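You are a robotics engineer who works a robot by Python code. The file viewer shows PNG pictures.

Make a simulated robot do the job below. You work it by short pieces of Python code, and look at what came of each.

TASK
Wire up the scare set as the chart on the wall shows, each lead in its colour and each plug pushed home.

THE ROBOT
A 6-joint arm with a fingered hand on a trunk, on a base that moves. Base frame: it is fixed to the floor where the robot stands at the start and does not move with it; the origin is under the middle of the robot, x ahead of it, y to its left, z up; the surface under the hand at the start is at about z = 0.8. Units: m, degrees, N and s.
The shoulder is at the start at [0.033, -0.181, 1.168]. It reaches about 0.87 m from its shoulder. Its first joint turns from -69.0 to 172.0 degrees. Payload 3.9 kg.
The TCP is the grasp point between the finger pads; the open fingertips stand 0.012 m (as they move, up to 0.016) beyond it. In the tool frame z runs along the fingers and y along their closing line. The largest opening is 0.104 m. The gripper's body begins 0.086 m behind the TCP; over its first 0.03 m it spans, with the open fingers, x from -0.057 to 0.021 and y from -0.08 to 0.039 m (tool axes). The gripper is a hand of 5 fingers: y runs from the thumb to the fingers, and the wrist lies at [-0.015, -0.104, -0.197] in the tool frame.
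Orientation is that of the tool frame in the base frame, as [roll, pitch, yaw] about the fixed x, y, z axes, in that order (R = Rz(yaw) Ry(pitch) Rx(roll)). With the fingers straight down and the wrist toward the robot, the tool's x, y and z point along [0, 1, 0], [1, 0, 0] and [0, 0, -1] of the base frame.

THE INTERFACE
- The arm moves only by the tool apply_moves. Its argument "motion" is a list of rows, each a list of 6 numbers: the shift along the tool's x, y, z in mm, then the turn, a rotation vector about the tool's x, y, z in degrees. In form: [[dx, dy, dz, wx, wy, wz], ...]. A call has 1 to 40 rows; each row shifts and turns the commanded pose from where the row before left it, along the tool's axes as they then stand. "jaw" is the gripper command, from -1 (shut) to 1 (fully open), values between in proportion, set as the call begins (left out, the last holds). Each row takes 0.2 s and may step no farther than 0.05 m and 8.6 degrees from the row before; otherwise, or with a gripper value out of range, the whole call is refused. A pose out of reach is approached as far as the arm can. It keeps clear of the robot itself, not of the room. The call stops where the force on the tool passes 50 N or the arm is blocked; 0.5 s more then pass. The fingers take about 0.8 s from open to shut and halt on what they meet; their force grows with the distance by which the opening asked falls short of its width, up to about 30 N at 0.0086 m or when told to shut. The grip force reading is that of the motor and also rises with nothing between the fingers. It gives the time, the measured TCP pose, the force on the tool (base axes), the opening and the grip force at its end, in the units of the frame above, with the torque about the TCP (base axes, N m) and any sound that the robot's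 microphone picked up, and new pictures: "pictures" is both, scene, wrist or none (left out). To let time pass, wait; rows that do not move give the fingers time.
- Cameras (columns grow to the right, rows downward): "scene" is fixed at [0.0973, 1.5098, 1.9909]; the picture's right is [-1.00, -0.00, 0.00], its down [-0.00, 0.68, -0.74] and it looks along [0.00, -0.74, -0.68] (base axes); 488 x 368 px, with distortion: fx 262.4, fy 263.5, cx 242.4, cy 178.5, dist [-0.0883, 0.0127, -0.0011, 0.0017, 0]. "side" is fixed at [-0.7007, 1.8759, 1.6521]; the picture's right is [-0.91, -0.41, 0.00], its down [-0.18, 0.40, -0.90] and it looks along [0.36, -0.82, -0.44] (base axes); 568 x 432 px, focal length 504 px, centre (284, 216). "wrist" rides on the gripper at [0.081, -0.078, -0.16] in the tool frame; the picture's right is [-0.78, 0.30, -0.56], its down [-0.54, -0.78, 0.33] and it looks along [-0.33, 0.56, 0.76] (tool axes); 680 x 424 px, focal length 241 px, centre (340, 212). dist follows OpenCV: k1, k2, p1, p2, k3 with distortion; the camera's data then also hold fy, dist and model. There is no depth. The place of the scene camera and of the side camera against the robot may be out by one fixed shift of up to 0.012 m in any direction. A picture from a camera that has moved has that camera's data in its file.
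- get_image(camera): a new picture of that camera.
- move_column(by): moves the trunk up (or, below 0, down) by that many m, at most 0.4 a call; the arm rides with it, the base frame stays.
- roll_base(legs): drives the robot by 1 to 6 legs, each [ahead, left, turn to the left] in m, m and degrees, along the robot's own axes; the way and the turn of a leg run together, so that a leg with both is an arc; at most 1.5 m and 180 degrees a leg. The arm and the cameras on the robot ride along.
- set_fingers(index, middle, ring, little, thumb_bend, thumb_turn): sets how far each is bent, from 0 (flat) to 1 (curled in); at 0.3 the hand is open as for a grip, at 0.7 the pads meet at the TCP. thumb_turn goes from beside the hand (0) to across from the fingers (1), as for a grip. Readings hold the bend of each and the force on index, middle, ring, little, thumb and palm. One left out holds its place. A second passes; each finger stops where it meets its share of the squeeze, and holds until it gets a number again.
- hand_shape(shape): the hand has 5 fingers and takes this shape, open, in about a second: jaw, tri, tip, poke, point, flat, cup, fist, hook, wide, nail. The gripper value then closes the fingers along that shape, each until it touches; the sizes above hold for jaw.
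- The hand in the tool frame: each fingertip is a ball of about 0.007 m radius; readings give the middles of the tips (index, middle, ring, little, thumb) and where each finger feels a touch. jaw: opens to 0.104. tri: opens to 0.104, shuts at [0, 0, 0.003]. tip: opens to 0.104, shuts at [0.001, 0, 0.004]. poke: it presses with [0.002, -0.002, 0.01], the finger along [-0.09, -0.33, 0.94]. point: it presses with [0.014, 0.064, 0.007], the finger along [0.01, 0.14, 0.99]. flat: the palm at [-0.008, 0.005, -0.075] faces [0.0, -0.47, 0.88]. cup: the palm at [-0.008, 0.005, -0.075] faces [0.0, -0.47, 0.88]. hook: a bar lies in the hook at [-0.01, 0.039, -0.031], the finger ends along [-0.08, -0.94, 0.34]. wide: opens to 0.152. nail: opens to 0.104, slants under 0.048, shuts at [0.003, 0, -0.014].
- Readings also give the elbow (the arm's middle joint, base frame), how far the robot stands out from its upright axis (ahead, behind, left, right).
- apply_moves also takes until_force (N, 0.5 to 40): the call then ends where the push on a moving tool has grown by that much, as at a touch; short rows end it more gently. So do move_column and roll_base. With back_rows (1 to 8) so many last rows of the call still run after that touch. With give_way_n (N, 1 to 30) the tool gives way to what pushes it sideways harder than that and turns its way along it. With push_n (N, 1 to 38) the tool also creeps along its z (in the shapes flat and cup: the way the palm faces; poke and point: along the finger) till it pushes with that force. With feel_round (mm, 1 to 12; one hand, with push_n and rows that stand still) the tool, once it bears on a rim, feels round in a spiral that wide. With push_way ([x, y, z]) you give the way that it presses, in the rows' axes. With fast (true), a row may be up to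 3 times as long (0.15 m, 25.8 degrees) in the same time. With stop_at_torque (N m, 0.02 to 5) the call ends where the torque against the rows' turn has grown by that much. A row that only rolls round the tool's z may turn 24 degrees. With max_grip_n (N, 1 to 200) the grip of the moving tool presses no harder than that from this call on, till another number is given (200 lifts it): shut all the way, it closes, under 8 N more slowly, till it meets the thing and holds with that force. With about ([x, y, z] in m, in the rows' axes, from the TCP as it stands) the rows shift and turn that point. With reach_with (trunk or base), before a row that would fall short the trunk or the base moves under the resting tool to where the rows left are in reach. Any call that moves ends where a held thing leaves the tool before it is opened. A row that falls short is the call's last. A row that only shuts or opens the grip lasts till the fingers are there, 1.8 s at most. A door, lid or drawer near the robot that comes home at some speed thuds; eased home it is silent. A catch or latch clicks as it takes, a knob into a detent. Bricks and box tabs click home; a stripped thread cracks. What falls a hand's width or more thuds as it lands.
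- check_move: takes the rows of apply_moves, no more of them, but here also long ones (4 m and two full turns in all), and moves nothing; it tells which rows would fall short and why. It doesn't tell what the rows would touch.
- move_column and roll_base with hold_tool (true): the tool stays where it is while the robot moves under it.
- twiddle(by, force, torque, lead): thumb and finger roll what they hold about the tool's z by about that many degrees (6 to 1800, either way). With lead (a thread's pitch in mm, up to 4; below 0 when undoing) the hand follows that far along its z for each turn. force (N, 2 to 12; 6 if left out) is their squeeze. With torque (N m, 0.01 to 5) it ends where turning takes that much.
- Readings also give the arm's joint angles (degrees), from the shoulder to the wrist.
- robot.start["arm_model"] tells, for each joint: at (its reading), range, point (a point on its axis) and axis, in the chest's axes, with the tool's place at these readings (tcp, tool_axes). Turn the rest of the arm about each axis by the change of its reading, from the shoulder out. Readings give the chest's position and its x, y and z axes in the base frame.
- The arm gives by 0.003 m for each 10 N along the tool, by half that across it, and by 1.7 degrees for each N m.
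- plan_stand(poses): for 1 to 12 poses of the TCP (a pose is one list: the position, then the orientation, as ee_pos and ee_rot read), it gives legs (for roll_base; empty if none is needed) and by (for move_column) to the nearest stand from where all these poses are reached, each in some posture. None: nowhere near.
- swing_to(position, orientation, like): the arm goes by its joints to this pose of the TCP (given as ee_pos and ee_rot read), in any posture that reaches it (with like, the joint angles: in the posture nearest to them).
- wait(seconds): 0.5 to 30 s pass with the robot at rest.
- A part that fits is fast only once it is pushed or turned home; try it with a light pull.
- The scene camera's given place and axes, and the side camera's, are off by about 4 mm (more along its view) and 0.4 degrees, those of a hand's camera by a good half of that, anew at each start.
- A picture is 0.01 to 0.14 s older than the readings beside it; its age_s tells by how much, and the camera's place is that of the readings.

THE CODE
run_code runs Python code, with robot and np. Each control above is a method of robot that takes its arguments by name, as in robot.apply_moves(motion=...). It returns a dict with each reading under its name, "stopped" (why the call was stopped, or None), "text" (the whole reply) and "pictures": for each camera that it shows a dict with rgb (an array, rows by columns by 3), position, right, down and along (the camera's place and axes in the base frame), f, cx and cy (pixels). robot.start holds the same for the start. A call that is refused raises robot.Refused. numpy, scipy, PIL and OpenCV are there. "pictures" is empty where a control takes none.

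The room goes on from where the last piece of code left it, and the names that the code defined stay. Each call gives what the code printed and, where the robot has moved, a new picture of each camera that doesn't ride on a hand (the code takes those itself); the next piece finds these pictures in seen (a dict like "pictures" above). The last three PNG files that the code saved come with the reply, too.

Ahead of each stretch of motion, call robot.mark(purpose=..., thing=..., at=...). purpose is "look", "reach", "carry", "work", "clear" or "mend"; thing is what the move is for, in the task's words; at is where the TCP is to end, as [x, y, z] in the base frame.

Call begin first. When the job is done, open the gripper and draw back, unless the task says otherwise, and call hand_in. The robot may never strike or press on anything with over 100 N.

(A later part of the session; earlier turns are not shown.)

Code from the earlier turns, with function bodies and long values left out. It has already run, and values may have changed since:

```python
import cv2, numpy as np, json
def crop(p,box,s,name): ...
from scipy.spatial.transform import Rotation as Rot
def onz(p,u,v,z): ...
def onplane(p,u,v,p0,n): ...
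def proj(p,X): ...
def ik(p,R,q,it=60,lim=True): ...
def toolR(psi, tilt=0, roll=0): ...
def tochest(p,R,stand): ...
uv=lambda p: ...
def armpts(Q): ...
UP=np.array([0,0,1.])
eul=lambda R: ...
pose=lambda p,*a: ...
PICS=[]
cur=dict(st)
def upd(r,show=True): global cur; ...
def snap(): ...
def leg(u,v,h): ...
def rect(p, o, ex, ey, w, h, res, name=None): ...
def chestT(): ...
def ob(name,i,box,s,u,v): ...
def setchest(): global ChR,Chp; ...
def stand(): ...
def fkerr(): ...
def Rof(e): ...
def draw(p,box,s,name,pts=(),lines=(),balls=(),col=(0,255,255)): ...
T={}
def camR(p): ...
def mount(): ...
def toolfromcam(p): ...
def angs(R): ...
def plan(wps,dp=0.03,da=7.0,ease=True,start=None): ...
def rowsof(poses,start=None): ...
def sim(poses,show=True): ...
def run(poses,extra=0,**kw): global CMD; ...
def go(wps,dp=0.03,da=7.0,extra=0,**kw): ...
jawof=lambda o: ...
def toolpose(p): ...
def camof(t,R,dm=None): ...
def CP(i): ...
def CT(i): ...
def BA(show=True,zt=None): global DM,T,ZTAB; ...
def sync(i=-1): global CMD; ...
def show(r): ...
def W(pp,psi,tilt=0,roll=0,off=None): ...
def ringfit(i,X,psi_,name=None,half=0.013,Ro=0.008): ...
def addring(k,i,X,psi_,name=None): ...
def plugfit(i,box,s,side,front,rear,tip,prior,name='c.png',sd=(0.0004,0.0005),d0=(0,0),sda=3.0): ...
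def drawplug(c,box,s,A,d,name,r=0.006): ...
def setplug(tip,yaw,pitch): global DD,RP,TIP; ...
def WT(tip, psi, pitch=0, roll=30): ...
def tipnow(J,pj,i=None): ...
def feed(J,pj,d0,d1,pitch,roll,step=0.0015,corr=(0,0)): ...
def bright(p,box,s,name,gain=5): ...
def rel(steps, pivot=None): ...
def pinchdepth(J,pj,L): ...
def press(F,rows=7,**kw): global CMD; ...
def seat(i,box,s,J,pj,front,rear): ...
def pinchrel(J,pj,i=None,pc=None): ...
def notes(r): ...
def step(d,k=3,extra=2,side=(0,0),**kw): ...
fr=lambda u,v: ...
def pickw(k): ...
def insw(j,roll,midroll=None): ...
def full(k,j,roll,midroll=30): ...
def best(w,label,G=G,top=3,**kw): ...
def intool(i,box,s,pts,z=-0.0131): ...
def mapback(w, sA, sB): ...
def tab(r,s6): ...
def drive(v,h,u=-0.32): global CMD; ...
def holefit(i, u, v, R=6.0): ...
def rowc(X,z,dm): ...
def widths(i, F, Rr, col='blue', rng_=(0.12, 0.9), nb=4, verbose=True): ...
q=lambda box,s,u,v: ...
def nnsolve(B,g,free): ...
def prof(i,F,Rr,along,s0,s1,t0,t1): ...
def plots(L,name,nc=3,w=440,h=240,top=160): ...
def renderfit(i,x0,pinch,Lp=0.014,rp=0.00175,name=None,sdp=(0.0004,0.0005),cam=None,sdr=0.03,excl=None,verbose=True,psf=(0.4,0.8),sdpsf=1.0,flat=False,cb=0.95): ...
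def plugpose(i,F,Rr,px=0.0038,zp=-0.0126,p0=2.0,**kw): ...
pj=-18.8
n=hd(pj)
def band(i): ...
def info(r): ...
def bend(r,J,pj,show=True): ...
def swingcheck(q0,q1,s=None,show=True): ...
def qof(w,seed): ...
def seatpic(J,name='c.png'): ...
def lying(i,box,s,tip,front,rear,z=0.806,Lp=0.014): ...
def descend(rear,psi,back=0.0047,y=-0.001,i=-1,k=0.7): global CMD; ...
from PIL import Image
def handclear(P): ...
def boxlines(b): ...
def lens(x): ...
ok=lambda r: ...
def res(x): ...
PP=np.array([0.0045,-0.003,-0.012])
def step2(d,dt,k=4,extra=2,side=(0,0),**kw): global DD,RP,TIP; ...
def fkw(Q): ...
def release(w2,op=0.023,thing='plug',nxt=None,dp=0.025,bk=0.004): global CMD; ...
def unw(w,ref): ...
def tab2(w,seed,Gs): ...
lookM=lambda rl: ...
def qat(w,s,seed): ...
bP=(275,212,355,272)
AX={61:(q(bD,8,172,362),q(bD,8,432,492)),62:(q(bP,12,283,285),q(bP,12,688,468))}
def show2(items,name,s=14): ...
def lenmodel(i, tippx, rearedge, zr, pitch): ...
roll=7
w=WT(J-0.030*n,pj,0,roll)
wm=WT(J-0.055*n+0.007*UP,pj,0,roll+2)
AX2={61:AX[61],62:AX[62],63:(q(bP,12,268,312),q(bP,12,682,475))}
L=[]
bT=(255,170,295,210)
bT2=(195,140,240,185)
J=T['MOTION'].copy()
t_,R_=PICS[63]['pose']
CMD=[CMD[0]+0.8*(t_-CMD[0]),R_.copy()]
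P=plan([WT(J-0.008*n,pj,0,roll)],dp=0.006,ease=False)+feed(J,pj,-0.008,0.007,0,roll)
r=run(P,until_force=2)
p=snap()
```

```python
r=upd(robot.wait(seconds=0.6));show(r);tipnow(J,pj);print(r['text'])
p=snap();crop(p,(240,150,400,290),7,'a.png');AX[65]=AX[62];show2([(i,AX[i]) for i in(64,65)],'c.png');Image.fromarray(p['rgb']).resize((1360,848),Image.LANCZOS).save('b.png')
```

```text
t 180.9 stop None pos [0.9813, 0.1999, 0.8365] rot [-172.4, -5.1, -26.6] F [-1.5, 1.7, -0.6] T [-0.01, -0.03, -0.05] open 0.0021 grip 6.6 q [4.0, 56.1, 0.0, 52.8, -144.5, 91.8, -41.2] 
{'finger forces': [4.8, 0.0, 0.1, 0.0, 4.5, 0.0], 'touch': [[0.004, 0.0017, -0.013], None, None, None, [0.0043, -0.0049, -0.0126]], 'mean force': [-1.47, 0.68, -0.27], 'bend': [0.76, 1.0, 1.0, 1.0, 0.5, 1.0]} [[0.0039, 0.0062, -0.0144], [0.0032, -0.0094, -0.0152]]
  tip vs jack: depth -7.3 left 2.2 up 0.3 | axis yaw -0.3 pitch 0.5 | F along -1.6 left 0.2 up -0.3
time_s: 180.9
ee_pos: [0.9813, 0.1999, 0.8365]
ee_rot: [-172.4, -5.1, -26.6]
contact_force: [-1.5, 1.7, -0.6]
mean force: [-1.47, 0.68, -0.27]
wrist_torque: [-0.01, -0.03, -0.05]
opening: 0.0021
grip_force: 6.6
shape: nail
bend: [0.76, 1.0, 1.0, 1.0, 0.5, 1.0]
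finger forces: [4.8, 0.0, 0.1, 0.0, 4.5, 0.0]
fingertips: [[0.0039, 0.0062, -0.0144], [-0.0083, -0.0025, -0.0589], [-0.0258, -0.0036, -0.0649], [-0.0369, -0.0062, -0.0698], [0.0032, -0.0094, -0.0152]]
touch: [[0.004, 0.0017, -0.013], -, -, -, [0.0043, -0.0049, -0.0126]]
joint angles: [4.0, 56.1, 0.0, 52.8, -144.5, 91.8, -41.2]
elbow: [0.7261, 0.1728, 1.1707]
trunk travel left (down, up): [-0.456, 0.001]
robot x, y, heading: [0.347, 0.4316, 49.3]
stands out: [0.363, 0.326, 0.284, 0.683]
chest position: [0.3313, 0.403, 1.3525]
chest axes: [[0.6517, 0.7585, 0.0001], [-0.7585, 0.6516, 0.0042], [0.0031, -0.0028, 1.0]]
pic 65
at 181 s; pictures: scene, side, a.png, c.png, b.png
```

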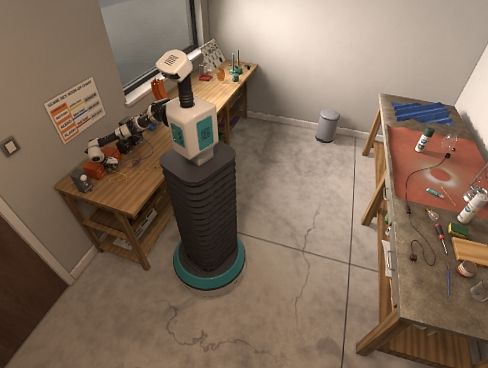

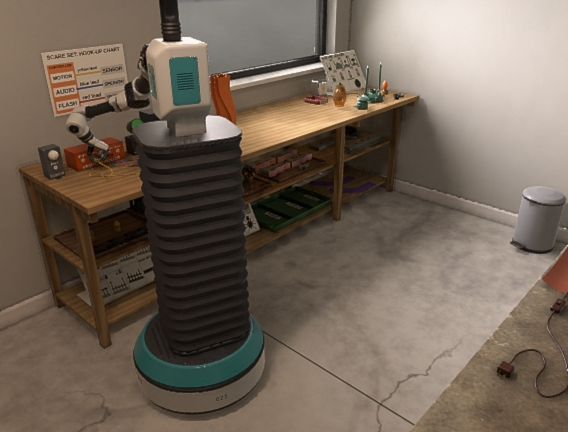

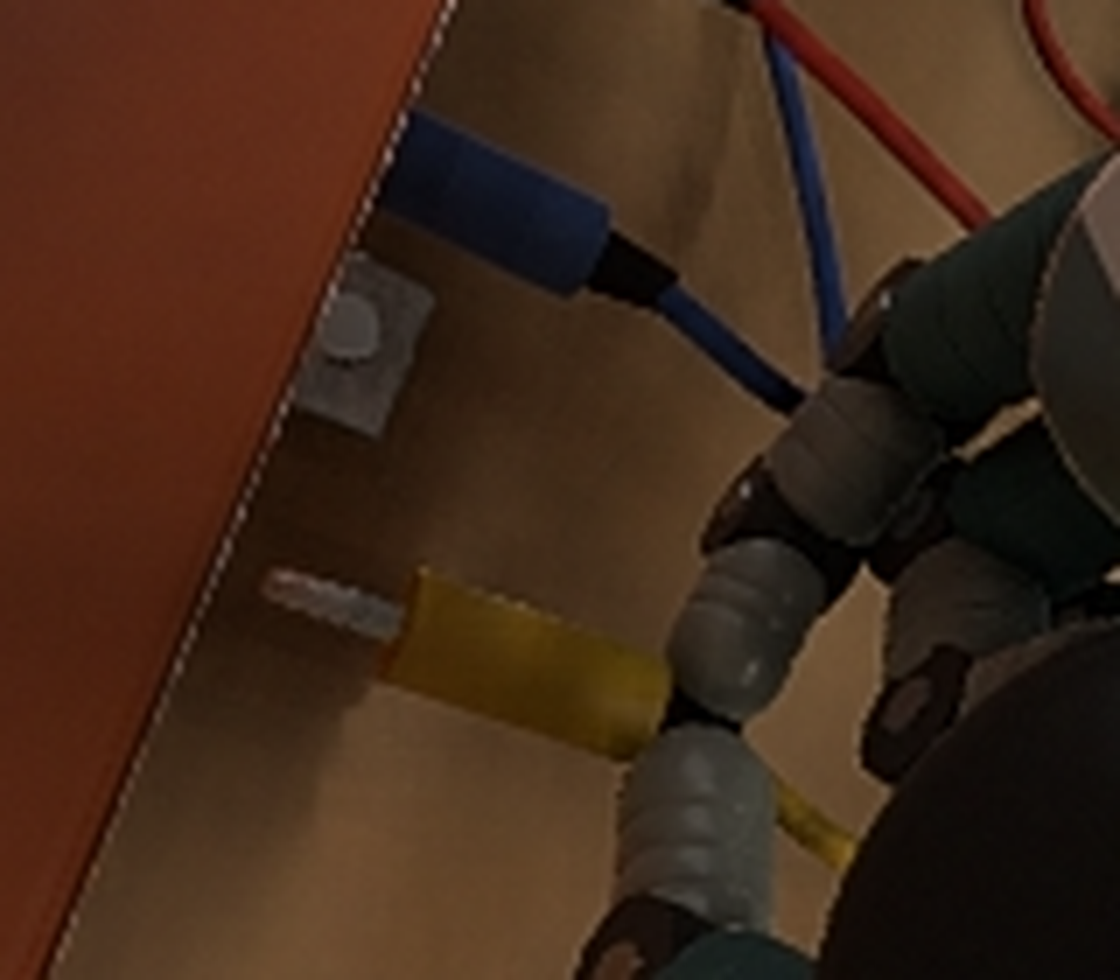

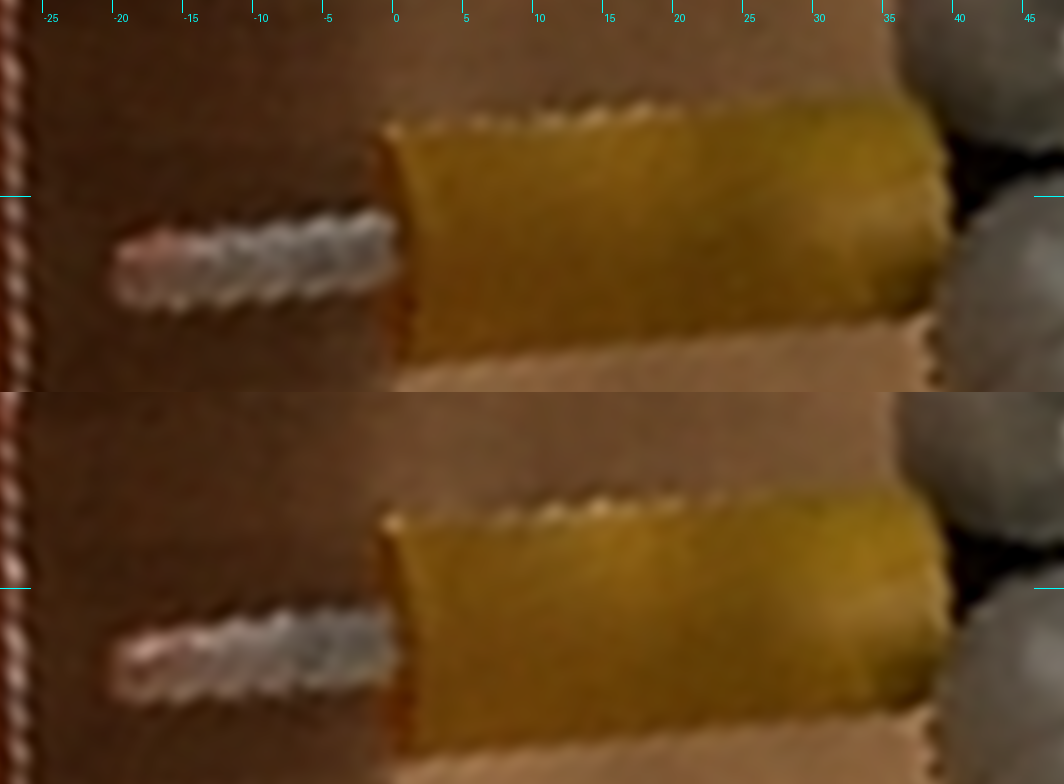

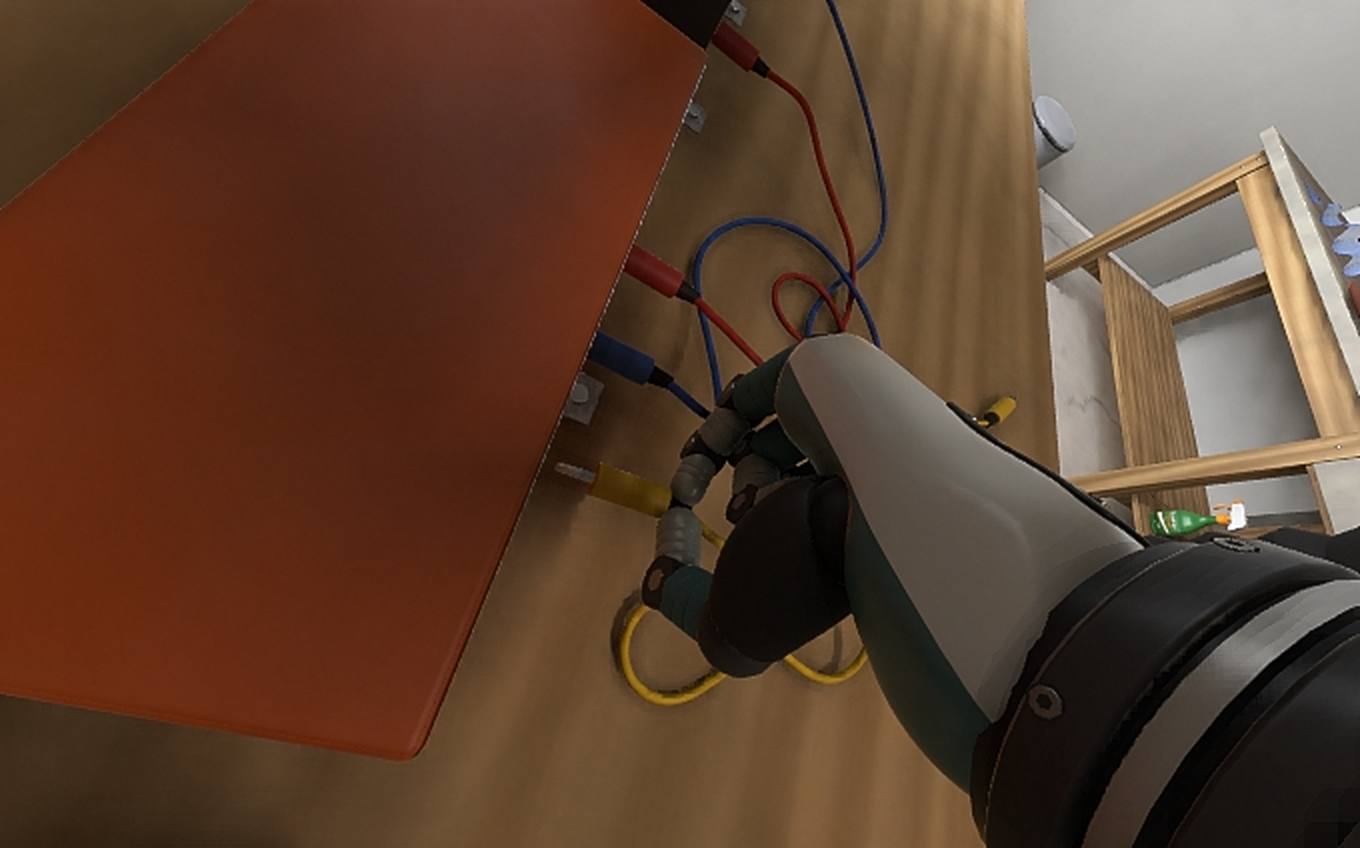

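```python
def bluecurve(i,box):
    im=PICS[i]['rgb'].astype(float);m=(im[...,2]>im[...,0]+12)&(im[...,2]>im[...,1]+5);V,U=np.nonzero(m);k=(U>=box[0])&(U<box[2])&(V>=box[1])&(V<box[3]);return np.c_[U[k]+.5,V[k]+.5]
c62=[(492,308),(505,322),(520,336),(538,347),(555,350),(572,346),(587,334),(595,315),(598,290),(598,250),(599,210),(610,178)]
from scipy.spatial import cKDTree
B63=cKDTree(bluecurve(63,(310,100,380,205)));B58=cKDTree(bluecurve(58,(35,240,250,424)));B45=cKDTree(bluecurve(45,(180,160,340,270)))
X3=[]
for u,v in c62:
    zs=np.arange(0.800,0.856,0.001);Xs=np.array([onz(CP(62),u/2,v/2,z) for z in zs])
    e=sum(np.minimum(np.mean(Tr.query(proj(CP(i),Xs),k=6)[0],1),8)**2 for Tr,i in((B63,63),(B58,58),(B45,45)));k=np.argmin(e);X3.append(Xs[k])
    t,R=toolpose(PICS[65]);print(uv(Xs[k]).round(4),Xs[k][2],round(e[k],1),'tool',((Xs[k]-t)@R*1e3).round(1))
X3=np.array(X3);draw(CP(65),(280,110,400,250),8,'a.png',lines=[X3]);draw(CP(63),(280,110,400,250),8,'b.png',lines=[X3])
```

```text
[0.3718 0.4875] 0.8500000000000001 3.0 tool [ 27.8  40.7 -15.7]
[0.3653 0.4906] 0.8520000000000001 2.6 tool [ 21.1  38.2 -18. ]
[0.3582 0.4927] 0.8520000000000001 2.5 tool [ 13.8  37.  -18.5]
[0.3506 0.4932] 0.8520000000000001 2.5 tool [  6.2  37.5 -19.3]
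[0.3444 0.4903] 0.8500000000000001 2.5 tool [  0.3  41.4 -18.3]
[0.3391 0.4842] 0.8470000000000001 7.6 tool [ -4.3  48.5 -16.6]
[0.3353 0.4734] 0.8400000000000001 39.2 tool [ -7.2  60.5 -11.4]
[0.3345 0.4559] 0.8230000000000001 66.0 tool [-7.  80.   3.2]
[0.3381 0.4407] 0.8170000000000001 65.7 tool [-1.8 95.3  7.7]
[0.3468 0.4186] 0.812 99.9 tool [  9.3 116.6  11. ]
[0.3557 0.3942] 0.806 65.8 tool [ 20.9 140.2  14.9]
[0.3587 0.3703] 0.802 65.7 tool [ 26.8 163.9  16.3]
at 181 s; pictures: a.png, b.png
```

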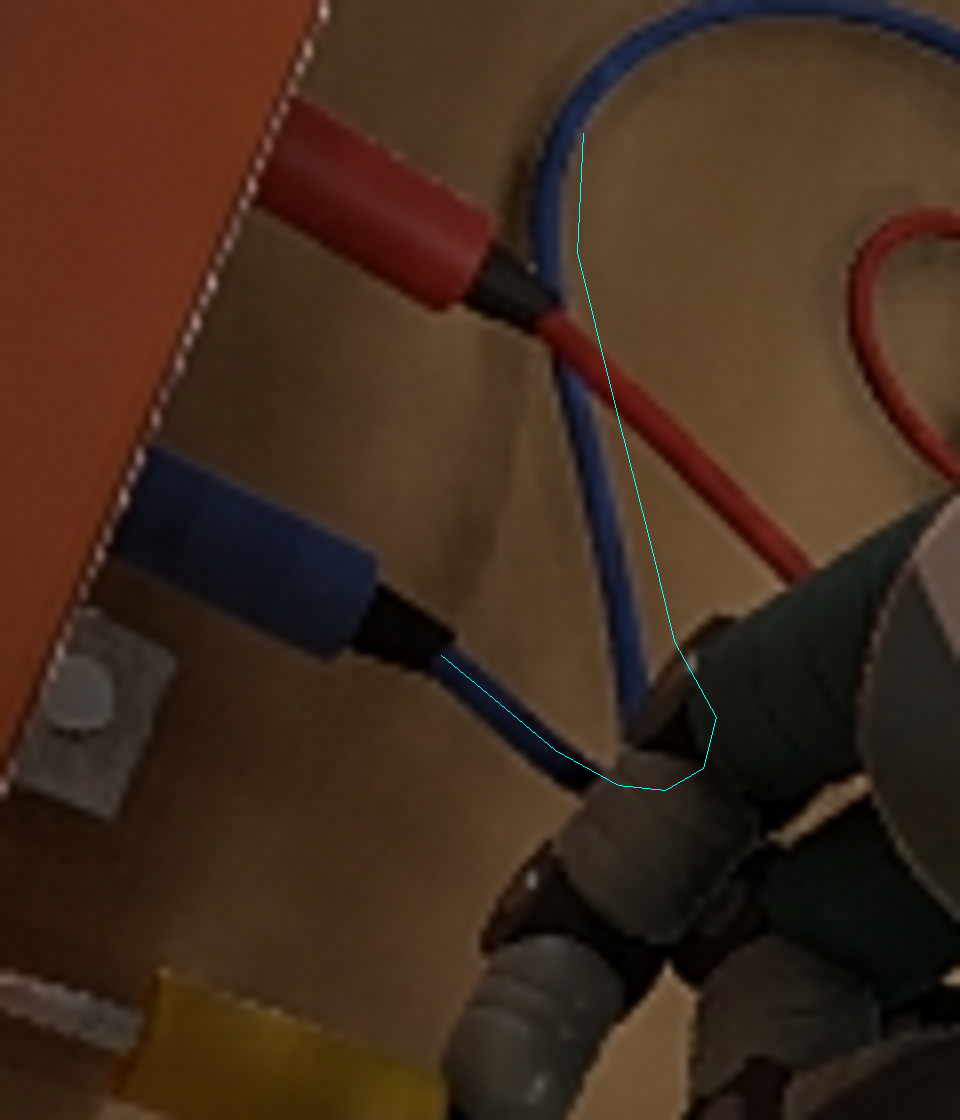

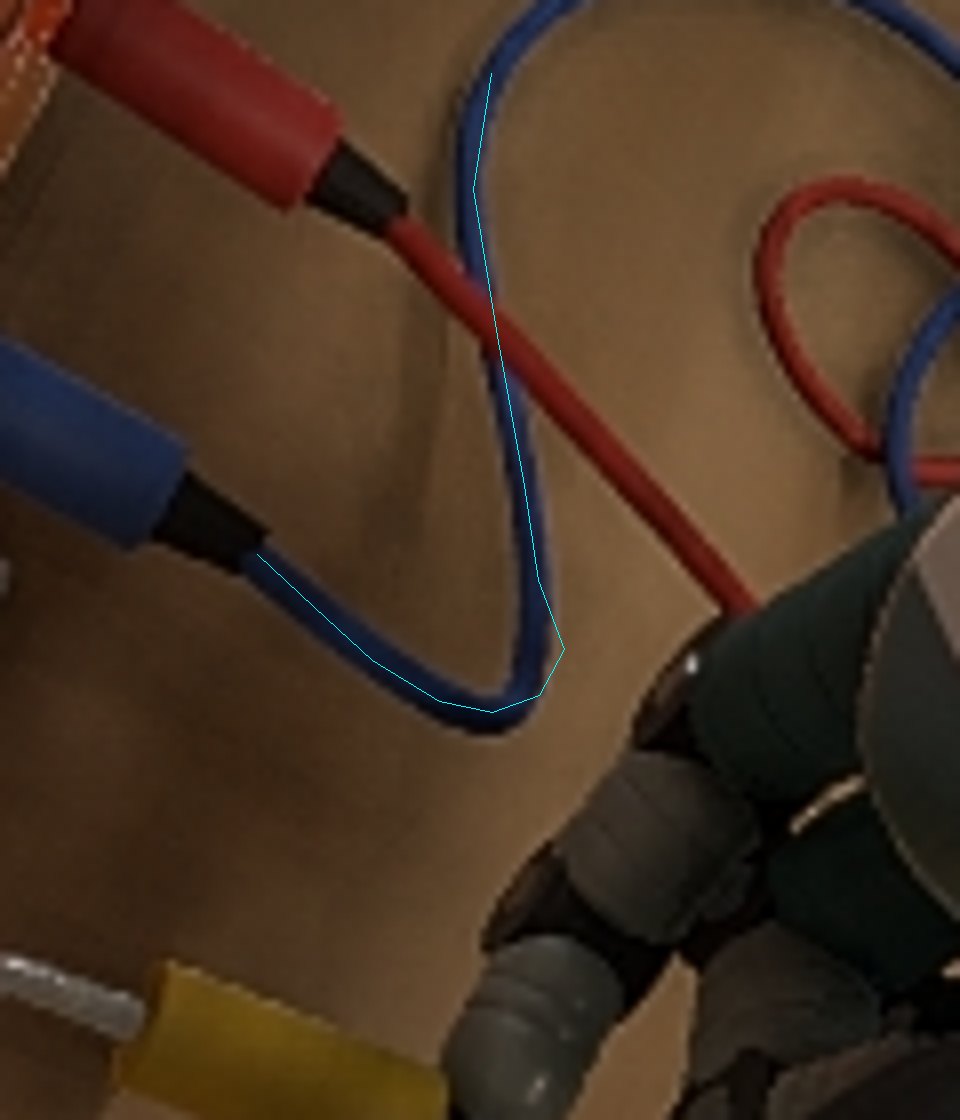

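```python
F0,R0=np.array(AX[62][0]),np.array(AX[62][1]);a_=(R0-F0)/np.linalg.norm(R0-F0);b_=np.array([-a_[1],a_[0]])
def cen(i,s0,s1,t0,t1):
    t_,I=prof(i,F0,R0,False,s0,s1,t0,t1);g=I[:,2];g=np.clip(g-np.interp(t_,[t_[0],t_[-1]],[g[:8].mean(),g[-8:].mean()]),0,None);h=g>0.4*g.max();return (t_[h].min()+t_[h].max())/2
for i in(62,63,64,65):print(i,[round(cen(i,s0,s0+4,-5,11),2) for s0 in(-17,-12,-7)])
AX2[65]=(F0+3.6*b_-0.2*a_,R0+1.3*b_)
L=[]
for i in(63,65):
    F,Rr=AX2[i]
    for t0,t1 in[(-5.5,-3.5),(3.5,5.5)]:L.append(('%d t%.1f'%(i,t0),*prof(i,F,Rr,True,-6,6,t0,t1)))
plots(L,'a.png',nc=2,w=560,h=380,top=110)
for p0_ in(3,6,9):
    A,d,x=plugpose(65,tuple(AX2[65][0]),tuple(AX2[65][1]),p0=p0_,zp=-0.0127,sdr=0.15,psf=(0.42,0.6),sdpsf=0.3)
for zr in(-0.0115,-0.0122):
    for pt in(4,6,8,10):print(65,zr,pt,lenmodel(65,(-20.6,5.3),(39.8,1.2),zr,pt))
setplug((51.8,-9.8,-7.6),-8.3,6.2)
for rl in(3,0,-2,-4):
    P=plan([WT(J-0.006*n,pj,0,rl),WT(J+0.022*n,pj,0,rl)],dp=0.006);print(rl);sim(P)
bT=(280,180,315,218);crop(PICS[65],bT,22,'b.png')
```

```text
62 [np.float64(-1.25), np.float64(-0.65), np.float64(-1.1)]
63 [np.float64(1.95), np.float64(2.8), np.float64(2.5)]
64 [np.float64(5.15), np.float64(4.75), np.float64(4.15)]
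65 [np.float64(5.3), np.float64(4.8), np.float64(4.4)]
65 front x 37.9 yaw -9.5 pitch 7.2 pinch -2.2 -13.5 r 5.80 psf 0.43 0.65 L 14.0 | sd pitch 0.4 tip [ 51.6 -10.2  -7.4] rms 1.5
65 front x 37.7 yaw -8.9 pitch 8.5 pinch -2.2 -13.6 r 5.82 psf 0.43 0.64 L 14.0 | sd pitch 0.4 tip [51.4 -9.7 -6.5] rms 1.5
65 front x 37.1 yaw -7.7 pitch 11.6 pinch -2.3 -13.9 r 5.86 psf 0.43 0.65 L 14.0 | sd pitch 0.4 tip [50.7 -8.7 -4.2] rms 1.5
65 -0.0115 4 (np.float64(-21.81), np.float64(4.5), np.float64(1.2), array([ 52.4, -10.6,  -8.6]), array([11.1, -3.7, -9.4]))
65 -0.0115 6 (np.float64(-21.82), np.float64(3.9), np.float64(0.8), array([52.2, -9.9, -7.2]), array([10.9, -3.7, -8.6]))
65 -0.0115 8 (np.float64(-21.75), np.float64(3.2), np.float64(0.5), array([51.9, -9.3, -5.7]), array([10.7, -3.6, -7.8]))
65 -0.0115 10 (np.float64(-21.59), np.float64(2.6), np.float64(0.2), array([51.5, -8.6, -4.3]), array([10.4, -3.6, -6.9]))
65 -0.0122 4 (np.float64(-22.14), np.float64(4.5), np.float64(1.0), array([ 52.8, -10.9,  -9.3]), array([11.5, -4. , -9.4]))
65 -0.0122 6 (np.float64(-22.15), np.float64(3.9), np.float64(0.6), array([ 52.5, -10.2,  -7.9]), array([11.2, -4. , -8.6]))
65 -0.0122 8 (np.float64(-22.07), np.float64(3.2), np.float64(0.3), array([52.2, -9.6, -6.4]), array([11. , -4. , -7.8]))
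65 -0.0122 10 (np.float64(-21.9), np.float64(2.6), np.float64(0.0), array([51.8, -8.9, -5. ]), array([10.8, -4. , -6.9]))
3
rows 7 min margin,sv,room,own [5.8471 0.049  0.0607 0.1398] max step 5.5 end [  18.   52.   37. -158.   91.  -48.]
0
rows 8 min margin,sv,room,own [0.528  0.0449 0.0536 0.1372] max step 6.7 end [  21.   51.   35. -163.   92.  -49.]
-2
IK fails at 5
-4
IK fails at 3
at 181 s; pictures: a.png, b.png
```

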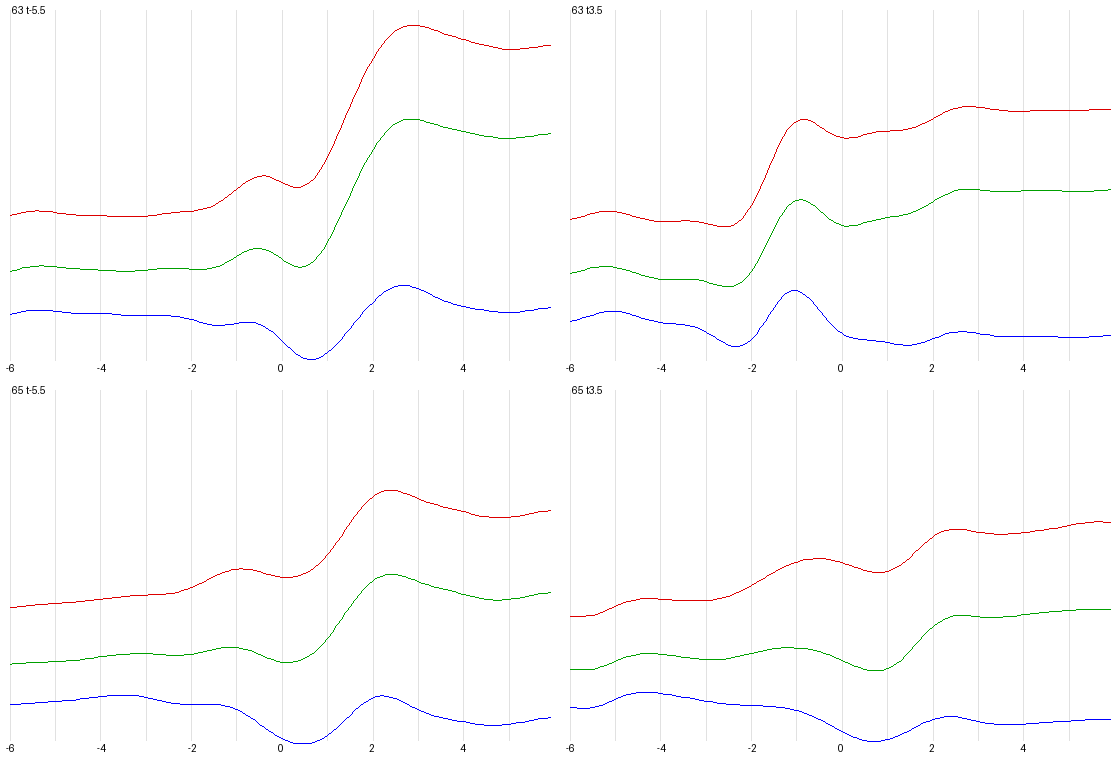

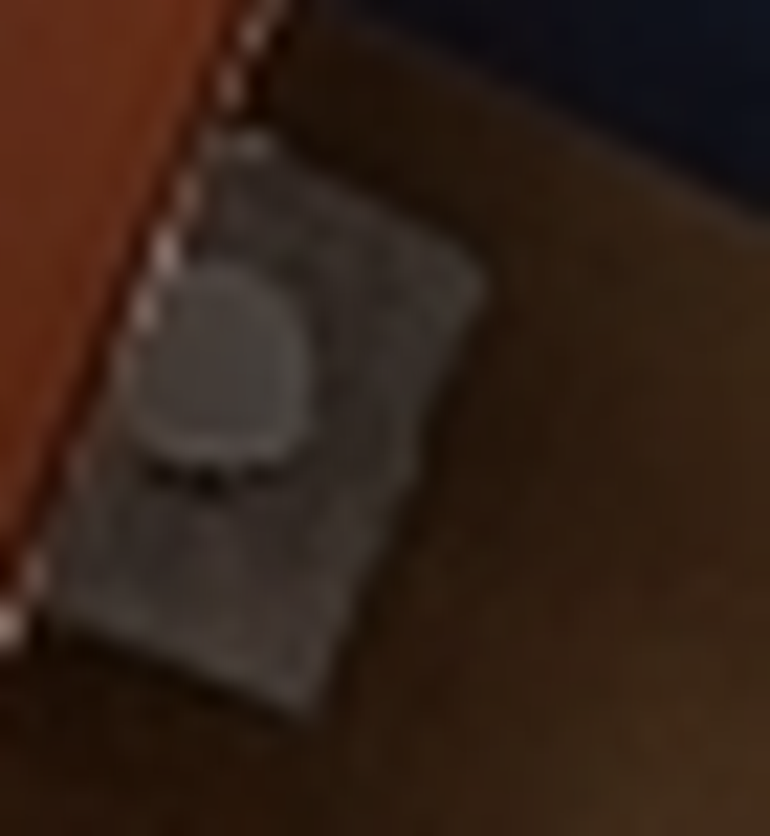

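```python
print([j['range'] for j in robot.start['arm_model']['joints']] if 'joints' in robot.start['arm_model'] else robot.start['arm_model'])
ob('ctA',65,bT,22,492,272);ob('ctB',65,bT,22,312,722);BA(show=['MOTION','ctA','ctB'],zt=(0.7999,0.0005))
J=T['MOTION'].copy();setplug((51.9,-10.1,-7.5),-8.8,6.2);tipnow(J,pj,65)
c=CT(65);bI=(240,150,400,290);IDX=[]
for nm,p_,x_ in[('tip',(727,672),0.004),('distal base',(768,580),0.0045),('dip',(795,520),0.005),('mid',(855,458),0.005),('mid2',(880,415),0.0055),('pip',(925,345),0.006)]:
    X=onplane(c,*q(bI,7,*p_),np.array([x_,0,0]),np.array([1.,0,0]));IDX.append(X);print(nm,(X*1e3).round(1))
IDX=np.array(IDX);IDd=np.vstack([np.linspace(IDX[k],IDX[k+1],8) for k in range(len(IDX)-1)])
A_=T['AUDIO'];cab=np.vstack([np.linspace(X3[k],X3[k+1],6) for k in range(5)])
def gap(p_,R_):
    Wd=p_+IDd@R_.T;s=-(Wd-A_)@n;rad=np.linalg.norm(Wd-A_+s[:,None]*n,axis=1)
    bar=np.hypot(np.maximum(s-0.028,0),np.maximum(rad-0.006,0));boot=np.hypot(np.maximum(s-0.038,0),np.maximum(rad-0.004,0))
    return ((np.array([np.linalg.norm(Wd[:,None]-cab[None],axis=2).min()-0.002,boot.min(),bar.min()])-0.0075)*1e3).round(1)
print('now',gap(*PICS[65]['pose']))
for rl in(3,1,-1,-3,-5):
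    out=[]
    for dd,pv in[(-0.005,0),(0.005,0),(0.017,4),(0.023,6)]:
        w=WT(J+dd*n,pj,0,rl);R_=toolR(*w[1:]);c0=w[0]+R_@PP;R_=R_@Rot.from_euler('y',pv,degrees=True).as_matrix();p_=c0-R_@PP
        q_=ik(*tochest(p_,R_,stand()),np.array(cur['joint angles']));out.append((None if q_ is None else round(q_[4]),gap(p_,R_).tolist()))
    print(rl,out)
```

```text
{'at': [-0.83, 125.73, 0.0, 129.11, 80.66, -37.14, 58.12], 'range': [[-66.0, 170.0], [-23.0, 147.0], [0.0, 0.0], [2.0, 144.0], [-164.0, 164.0], [-115.0, 115.0], [-172.0, 172.0]], 'point': [[0.0389, -0.1076, 0.0014], [0.0388, -0.1773, 0.0016], [0.0396, -0.2576, 0.0599], [0.0713, -0.4452, 0.1954], [0.165, -0.4145, 0.1718], [0.3628, -0.3417, 0.1287], [0.3997, -0.342, 0.0879]], 'axis': [[-0.0003, -1.0, 0.0034], [-0.9999, 0.0004, 0.0137], [0.0, 0.0, 0.0], [0.0113, 0.5868, 0.8096], [0.771, 0.5105, -0.3807], [0.6301, -0.525, 0.5721], [0.6703, -0.0042, -0.7421]], 'slides': [False, False, False, False, False, False, False], 'tcp': [0.4844, -0.3278, -0.0586], 'tool_axes': [[0.0001, 1.0, -0.0057], [0.9961, 0.0004, 0.0887], [0.0887, -0.0056, -0.996]]}
cost 37.2 n 175 mount mm [ 0.  -1.5  2.1] deg [-0.11  0.14 -0.04] sd [0.4 0.4 0.6] table 0.8 0.4
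MOTION [1.0365 0.1793 0.8499] [0.3 0.3 0.6] [(33, -0.1, -0.1), (1, 0.0, -0.1), (2, -0.2, 0.0), (40, 0.0, -0.0), (41, 0.1, -0.1), (45, -0.0, 0.0), (62, 0.0, -0.0)]
ctA [0.9978 0.1328 0.8016] [0.3 0.3 0.7] [(33, 0.2, 0.1), (34, -0.3, 0.0), (35, 0.1, 0.1), (45, 0.0, 0.0), (46, -0.1, -0.1), (63, 0.2, 0.1), (65, -0.1, -0.4)]
ctB [1.0052 0.1544 0.801 ] [0.3 0.3 0.8] [(33, -0.1, 0.2), (34, 0.4, -0.0), (63, -0.2, -0.2), (62, -0.1, -0.1), (65, -0.0, 0.2)]
  tip vs jack: depth -6.9 left 2.7 up 0.8 | axis yaw 1.8 pitch 0.1 | F along -1.6 left 0.2 up -0.3
tip [  4.    4.7 -13.7]
distal base [  4.5  15.3 -16.9]
dip [  5.   22.2 -19.4]
mid [  5.   27.4 -27.9]
mid2 [  5.5  31.7 -31.1]
pip [  6.   38.6 -36.6]
now [ 3.4 18.5 26.3]
3 [(-152, [4.2, 17.8, 25.2]), (-154, [4.9, 11.1, 16.6]), (-157, [7.4, 7.7, 8.8]), (-159, [9.7, 7.7, 6.6])]
1 [(-155, [5.0, 18.2, 25.4]), (-157, [5.8, 11.7, 16.9]), (-160, [8.6, 8.9, 9.3]), (-162, [10.8, 9.0, 7.3])]
-1 [(-158, [5.8, 18.5, 25.6]), (-161, [6.6, 12.3, 17.2]), (-164, [9.6, 9.7, 9.9]), (None, [12.0, 9.8, 8.1])]
-3 [(-162, [6.6, 18.9, 25.9]), (None, [7.4, 12.8, 17.6]), (None, [10.4, 10.5, 10.4]), (None, [13.0, 10.5, 8.8])]
-5 [(None, [7.3, 19.3, 26.1]), (None, [8.1, 13.4, 18.0]), (None, [11.2, 11.2, 11.0]), (None, [13.8, 11.3, 9.4])]
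at 181 s; pictures: none, as the robot has not moved
```

```python
roll=1.5;sync(65)
P=plan([WT(J-0.0075*n,pj,0,roll)],dp=0.0015,da=2.2,ease=False);assert sim(P) is not None
r=run(P,extra=2);notes(r);show(r);tipnow(J,pj)
p=snap();tipnow(J,pj,-1);crop(p,(240,150,400,290),7,'a.png');AX[66]=AX[62];show2([(i,AX[i]) for i in(65,66)],'c.png')
print([round(cen(66,s0,s0+4,-5,11),2) for s0 in(-17,-12,-7)],[proj(CP(66),T[k]) for k in('ctA','ctB')]);bT=(280,165,315,203);crop(p,bT,22,'b.png')
```

```text
rows 3 min margin,sv,room,own [10.2229  0.0634  0.0739  0.1409] max step 3.1 end [  10.   53.   48. -154.   96.  -42.]
t 182.6 stop None pos [0.9808, 0.1956, 0.8365] rot [-178.2, -5.6, -27.6] F [-0.1, -0.8, -0.2] T [0.01, -0.01, -0.01] open 0.0021 grip 6.6 q [9.4, 53.1, 0.0, 49.2, -153.4, 96.7, -42.0] 
  meas-cmd mm [ 1.  -1.1 -0.3] angs [-27.4   5.6   1.8] tips [[0.0039, 0.0062, -0.0144], [-0.0083, -0.0025, -0.0589], [0.0032, -0.0094, -0.0152]] ff [4.8, 0.1, 0.0, 0.0, 4.4, 0.0]
{'finger forces': [4.8, 0.1, 0.0, 0.0, 4.4, 0.0], 'touch': [[0.0042, 0.0021, -0.0125], None, None, None, [0.0038, -0.0051, -0.0135]], 'mean force': [0.01, -0.05, 0.01], 'bend': [0.76, 1.0, 1.0, 1.0, 0.5, 1.0]} [[0.0039, 0.0062, -0.0144], [0.0032, -0.0094, -0.0152]]
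  tip vs jack: depth -6.1 left -0.6 up -0.6 | axis yaw 0.1 pitch -0.3 | F along 0.0 left -0.0 up 0.0
pic 66
  tip vs jack: depth -6.6 left -0.8 up -0.4 | axis yaw 0.2 pitch -0.3 | F along 0.0 left -0.0 up 0.0
[np.float64(6.05), np.float64(5.25), np.float64(4.8)] [array([296.775 , 199.9863]), array([289.7857, 220.9747])]
at 183 s; pictures: scene, side, a.png, c.png, b.png
```

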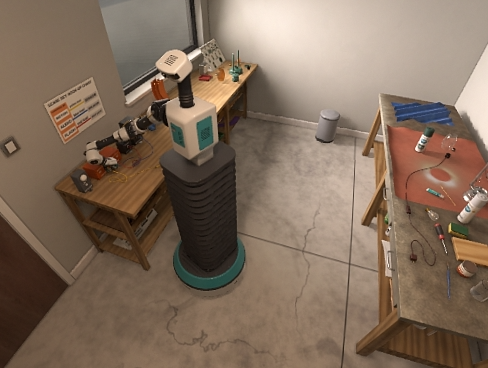

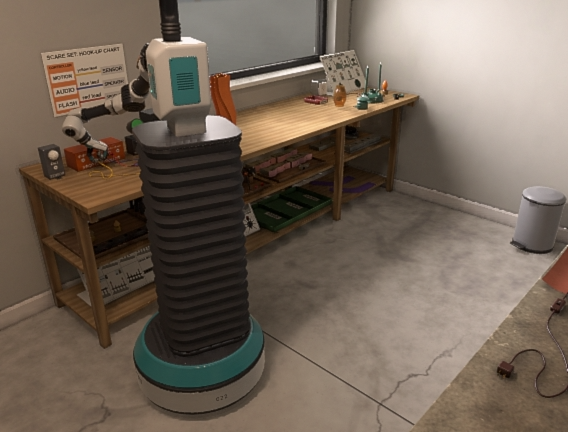

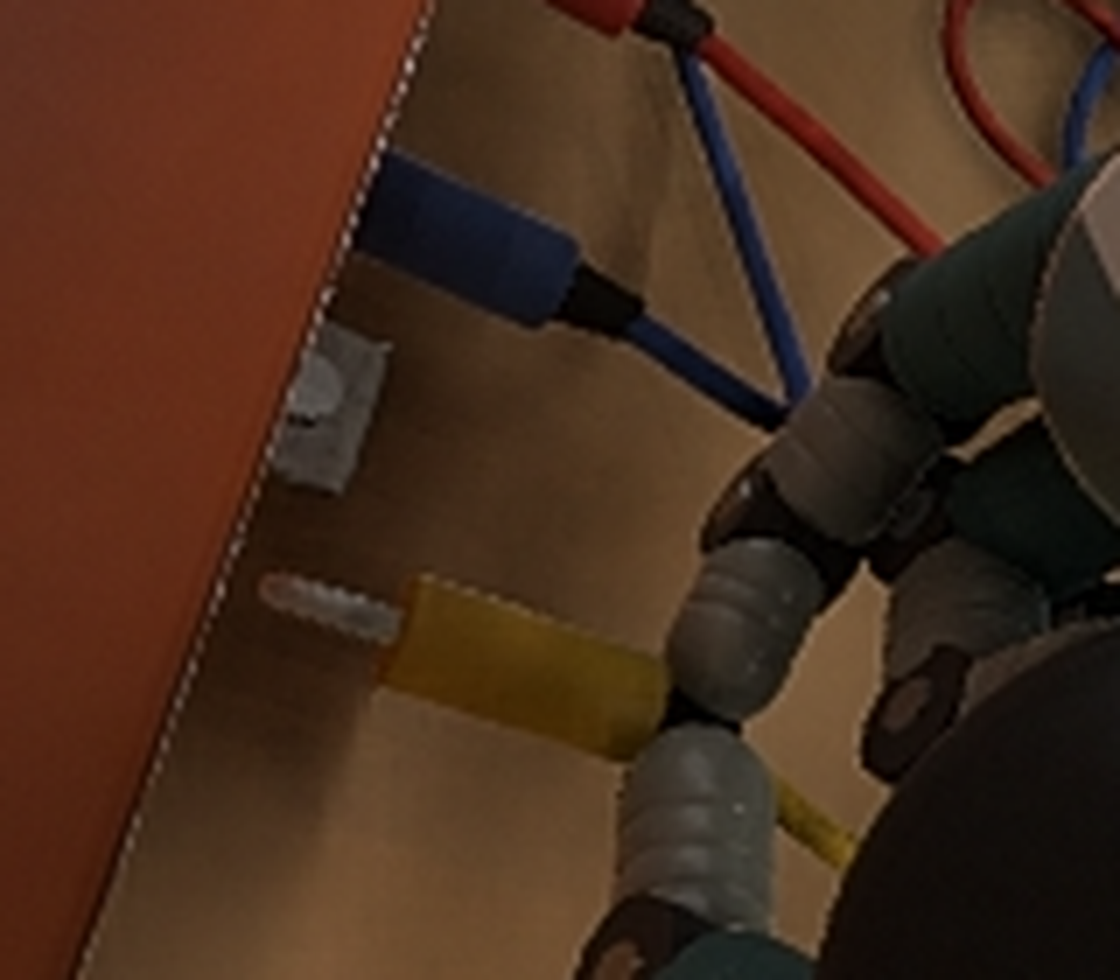

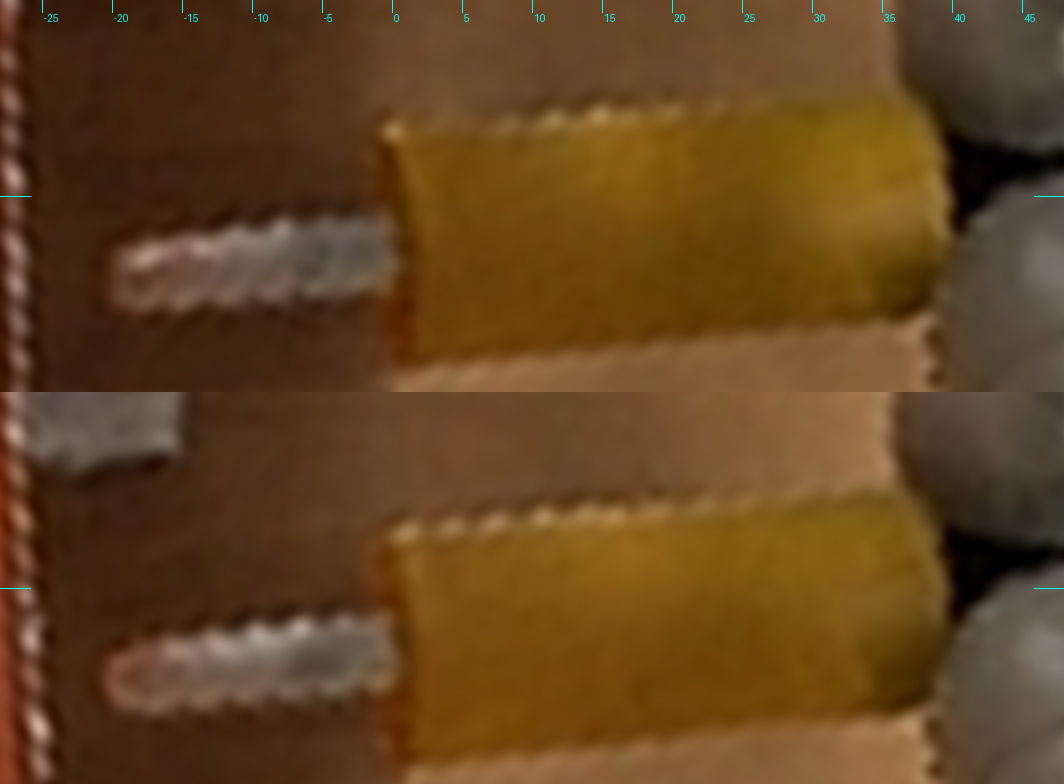

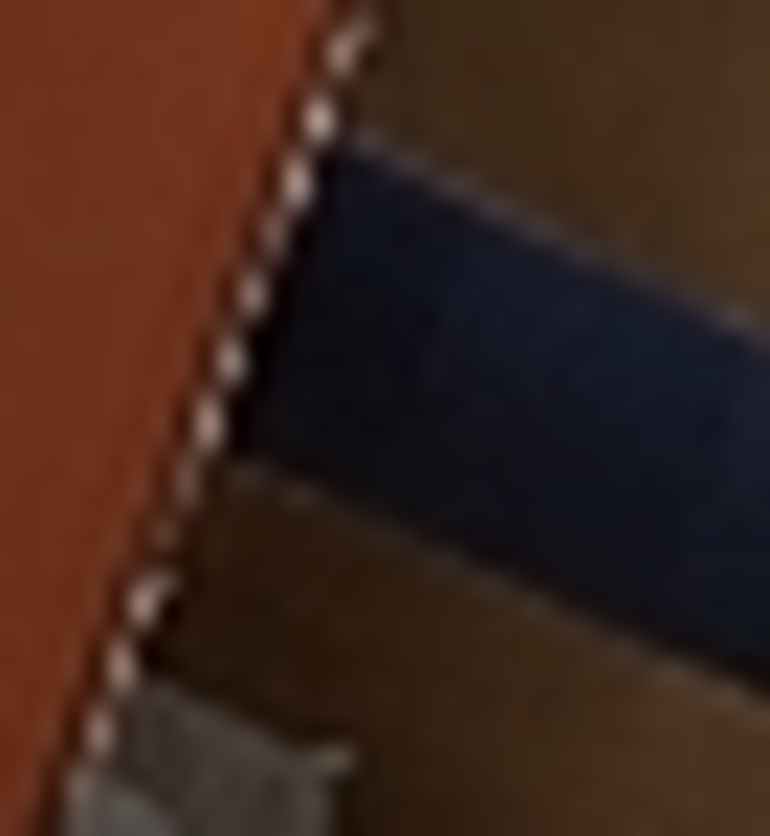

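```python
ob('ctA',66,bT,22,352,757);ob('ctB',66,bI,7,344,496);BA(show=['ctA','ctB'],zt=(0.7999,0.0005))
J=T['MOTION'].copy();setplug((52.0,-10.3,-7.1),-9.0,6.6);tipnow(J,pj,66)
t_,R_=PICS[66]['pose'];print((t_-CMD[0])*1e3);CMD=[t_.copy(),R_.copy()]
P=feed(J,pj,-0.0065,0.007,0,roll);assert sim(P) is not None
r=run(P,until_force=2);notes(r);show(r);tipnow(J,pj);bend(r,J,pj)
p=snap();tipnow(J,pj,-1);crop(p,(240,150,400,290),7,'a.png');AX[67]=AX[62];show2([(i,AX[i]) for i in(66,67)],'c.png')
```

```text
cost 38.6 n 179 mount mm [ 0.  -1.6  2.1] deg [-0.12  0.14 -0.03] sd [0.4 0.4 0.6] table 0.8001 0.4
ctA [0.9979 0.1327 0.8016] [0.3 0.3 0.6] [(33, 0.2, 0.1), (34, -0.3, 0.0), (35, 0.1, 0.1), (45, -0.0, -0.0), (46, -0.2, -0.1), (63, 0.2, 0.1), (65, -0.2, -0.5), (66, 0.2, 0.3)]
ctB [1.0053 0.1544 0.8009] [0.3 0.3 0.7] [(33, -0.0, 0.2), (34, 0.4, -0.0), (63, -0.2, -0.1), (62, -0.1, -0.1), (65, -0.1, 0.2), (66, 0.0, -0.1)]
  tip vs jack: depth -6.9 left -0.6 up -0.8 | axis yaw 0.4 pitch -0.7 | F along 0.0 left -0.0 up 0.0
[ 0.0583 -1.0269 -0.0732]
rows 9 min margin,sv,room,own [7.1638 0.0571 0.0652 0.1398] max step 1.3 end [  14.   52.   43. -157.   94.  -44.]
t 184.5 stop stopped in row 7: the force on the tool changed by as much as was asked; the commanded pose now lies on the row's line, as far along as the tool got pos [0.9889, 0.1947, 0.8373] rot [-178.1, -6.4, -28.0] F [-0.7, -0.1, -0.8] T [0.0, 0.0, -0.04] open 0.0021 grip 6.4 q [11.3, 52.7, 0.0, 47.3, -155.3, 95.9, -42.1] 
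  meas-cmd mm [-4.6  2.7  0.5] angs [-27.8   6.4   1.9] tips [[0.0039, 0.0062, -0.0144], [-0.0083, -0.0025, -0.0589], [0.0032, -0.0094, -0.0152]] ff [4.9, 0.0, 0.1, 0.1, 4.5, 0.0]
  NOTE ["stopped in row 7: the force on the tool changed by as much as was asked; the commanded pose now lies on the row's line, as far along as the tool got"]
{'finger forces': [4.9, 0.0, 0.1, 0.1, 4.5, 0.0], 'touch': [[0.0046, 0.0017, -0.0127], None, None, None, [0.0043, -0.0055, -0.0124]], 'mean force': None, 'bend': [0.76, 1.0, 1.0, 1.0, 0.5, 1.0]} [[0.0039, 0.0062, -0.0144], [0.0032, -0.0094, -0.0152]]
  tip vs jack: depth 1.8 left 1.0 up 0.5 | axis yaw -0.0 pitch 0.1 | F along -0.6 left -0.3 up -0.8
  F along -0.6 left -0.3 up -0.8 | moment at the hole: about left -0.036 about up -0.023
pic 67
  tip vs jack: depth 0.6 left 0.3 up 0.9 | axis yaw -0.0 pitch 0.2 | F along -0.6 left -0.3 up -0.8
at 184 s; pictures: scene, side, a.png, c.png
```

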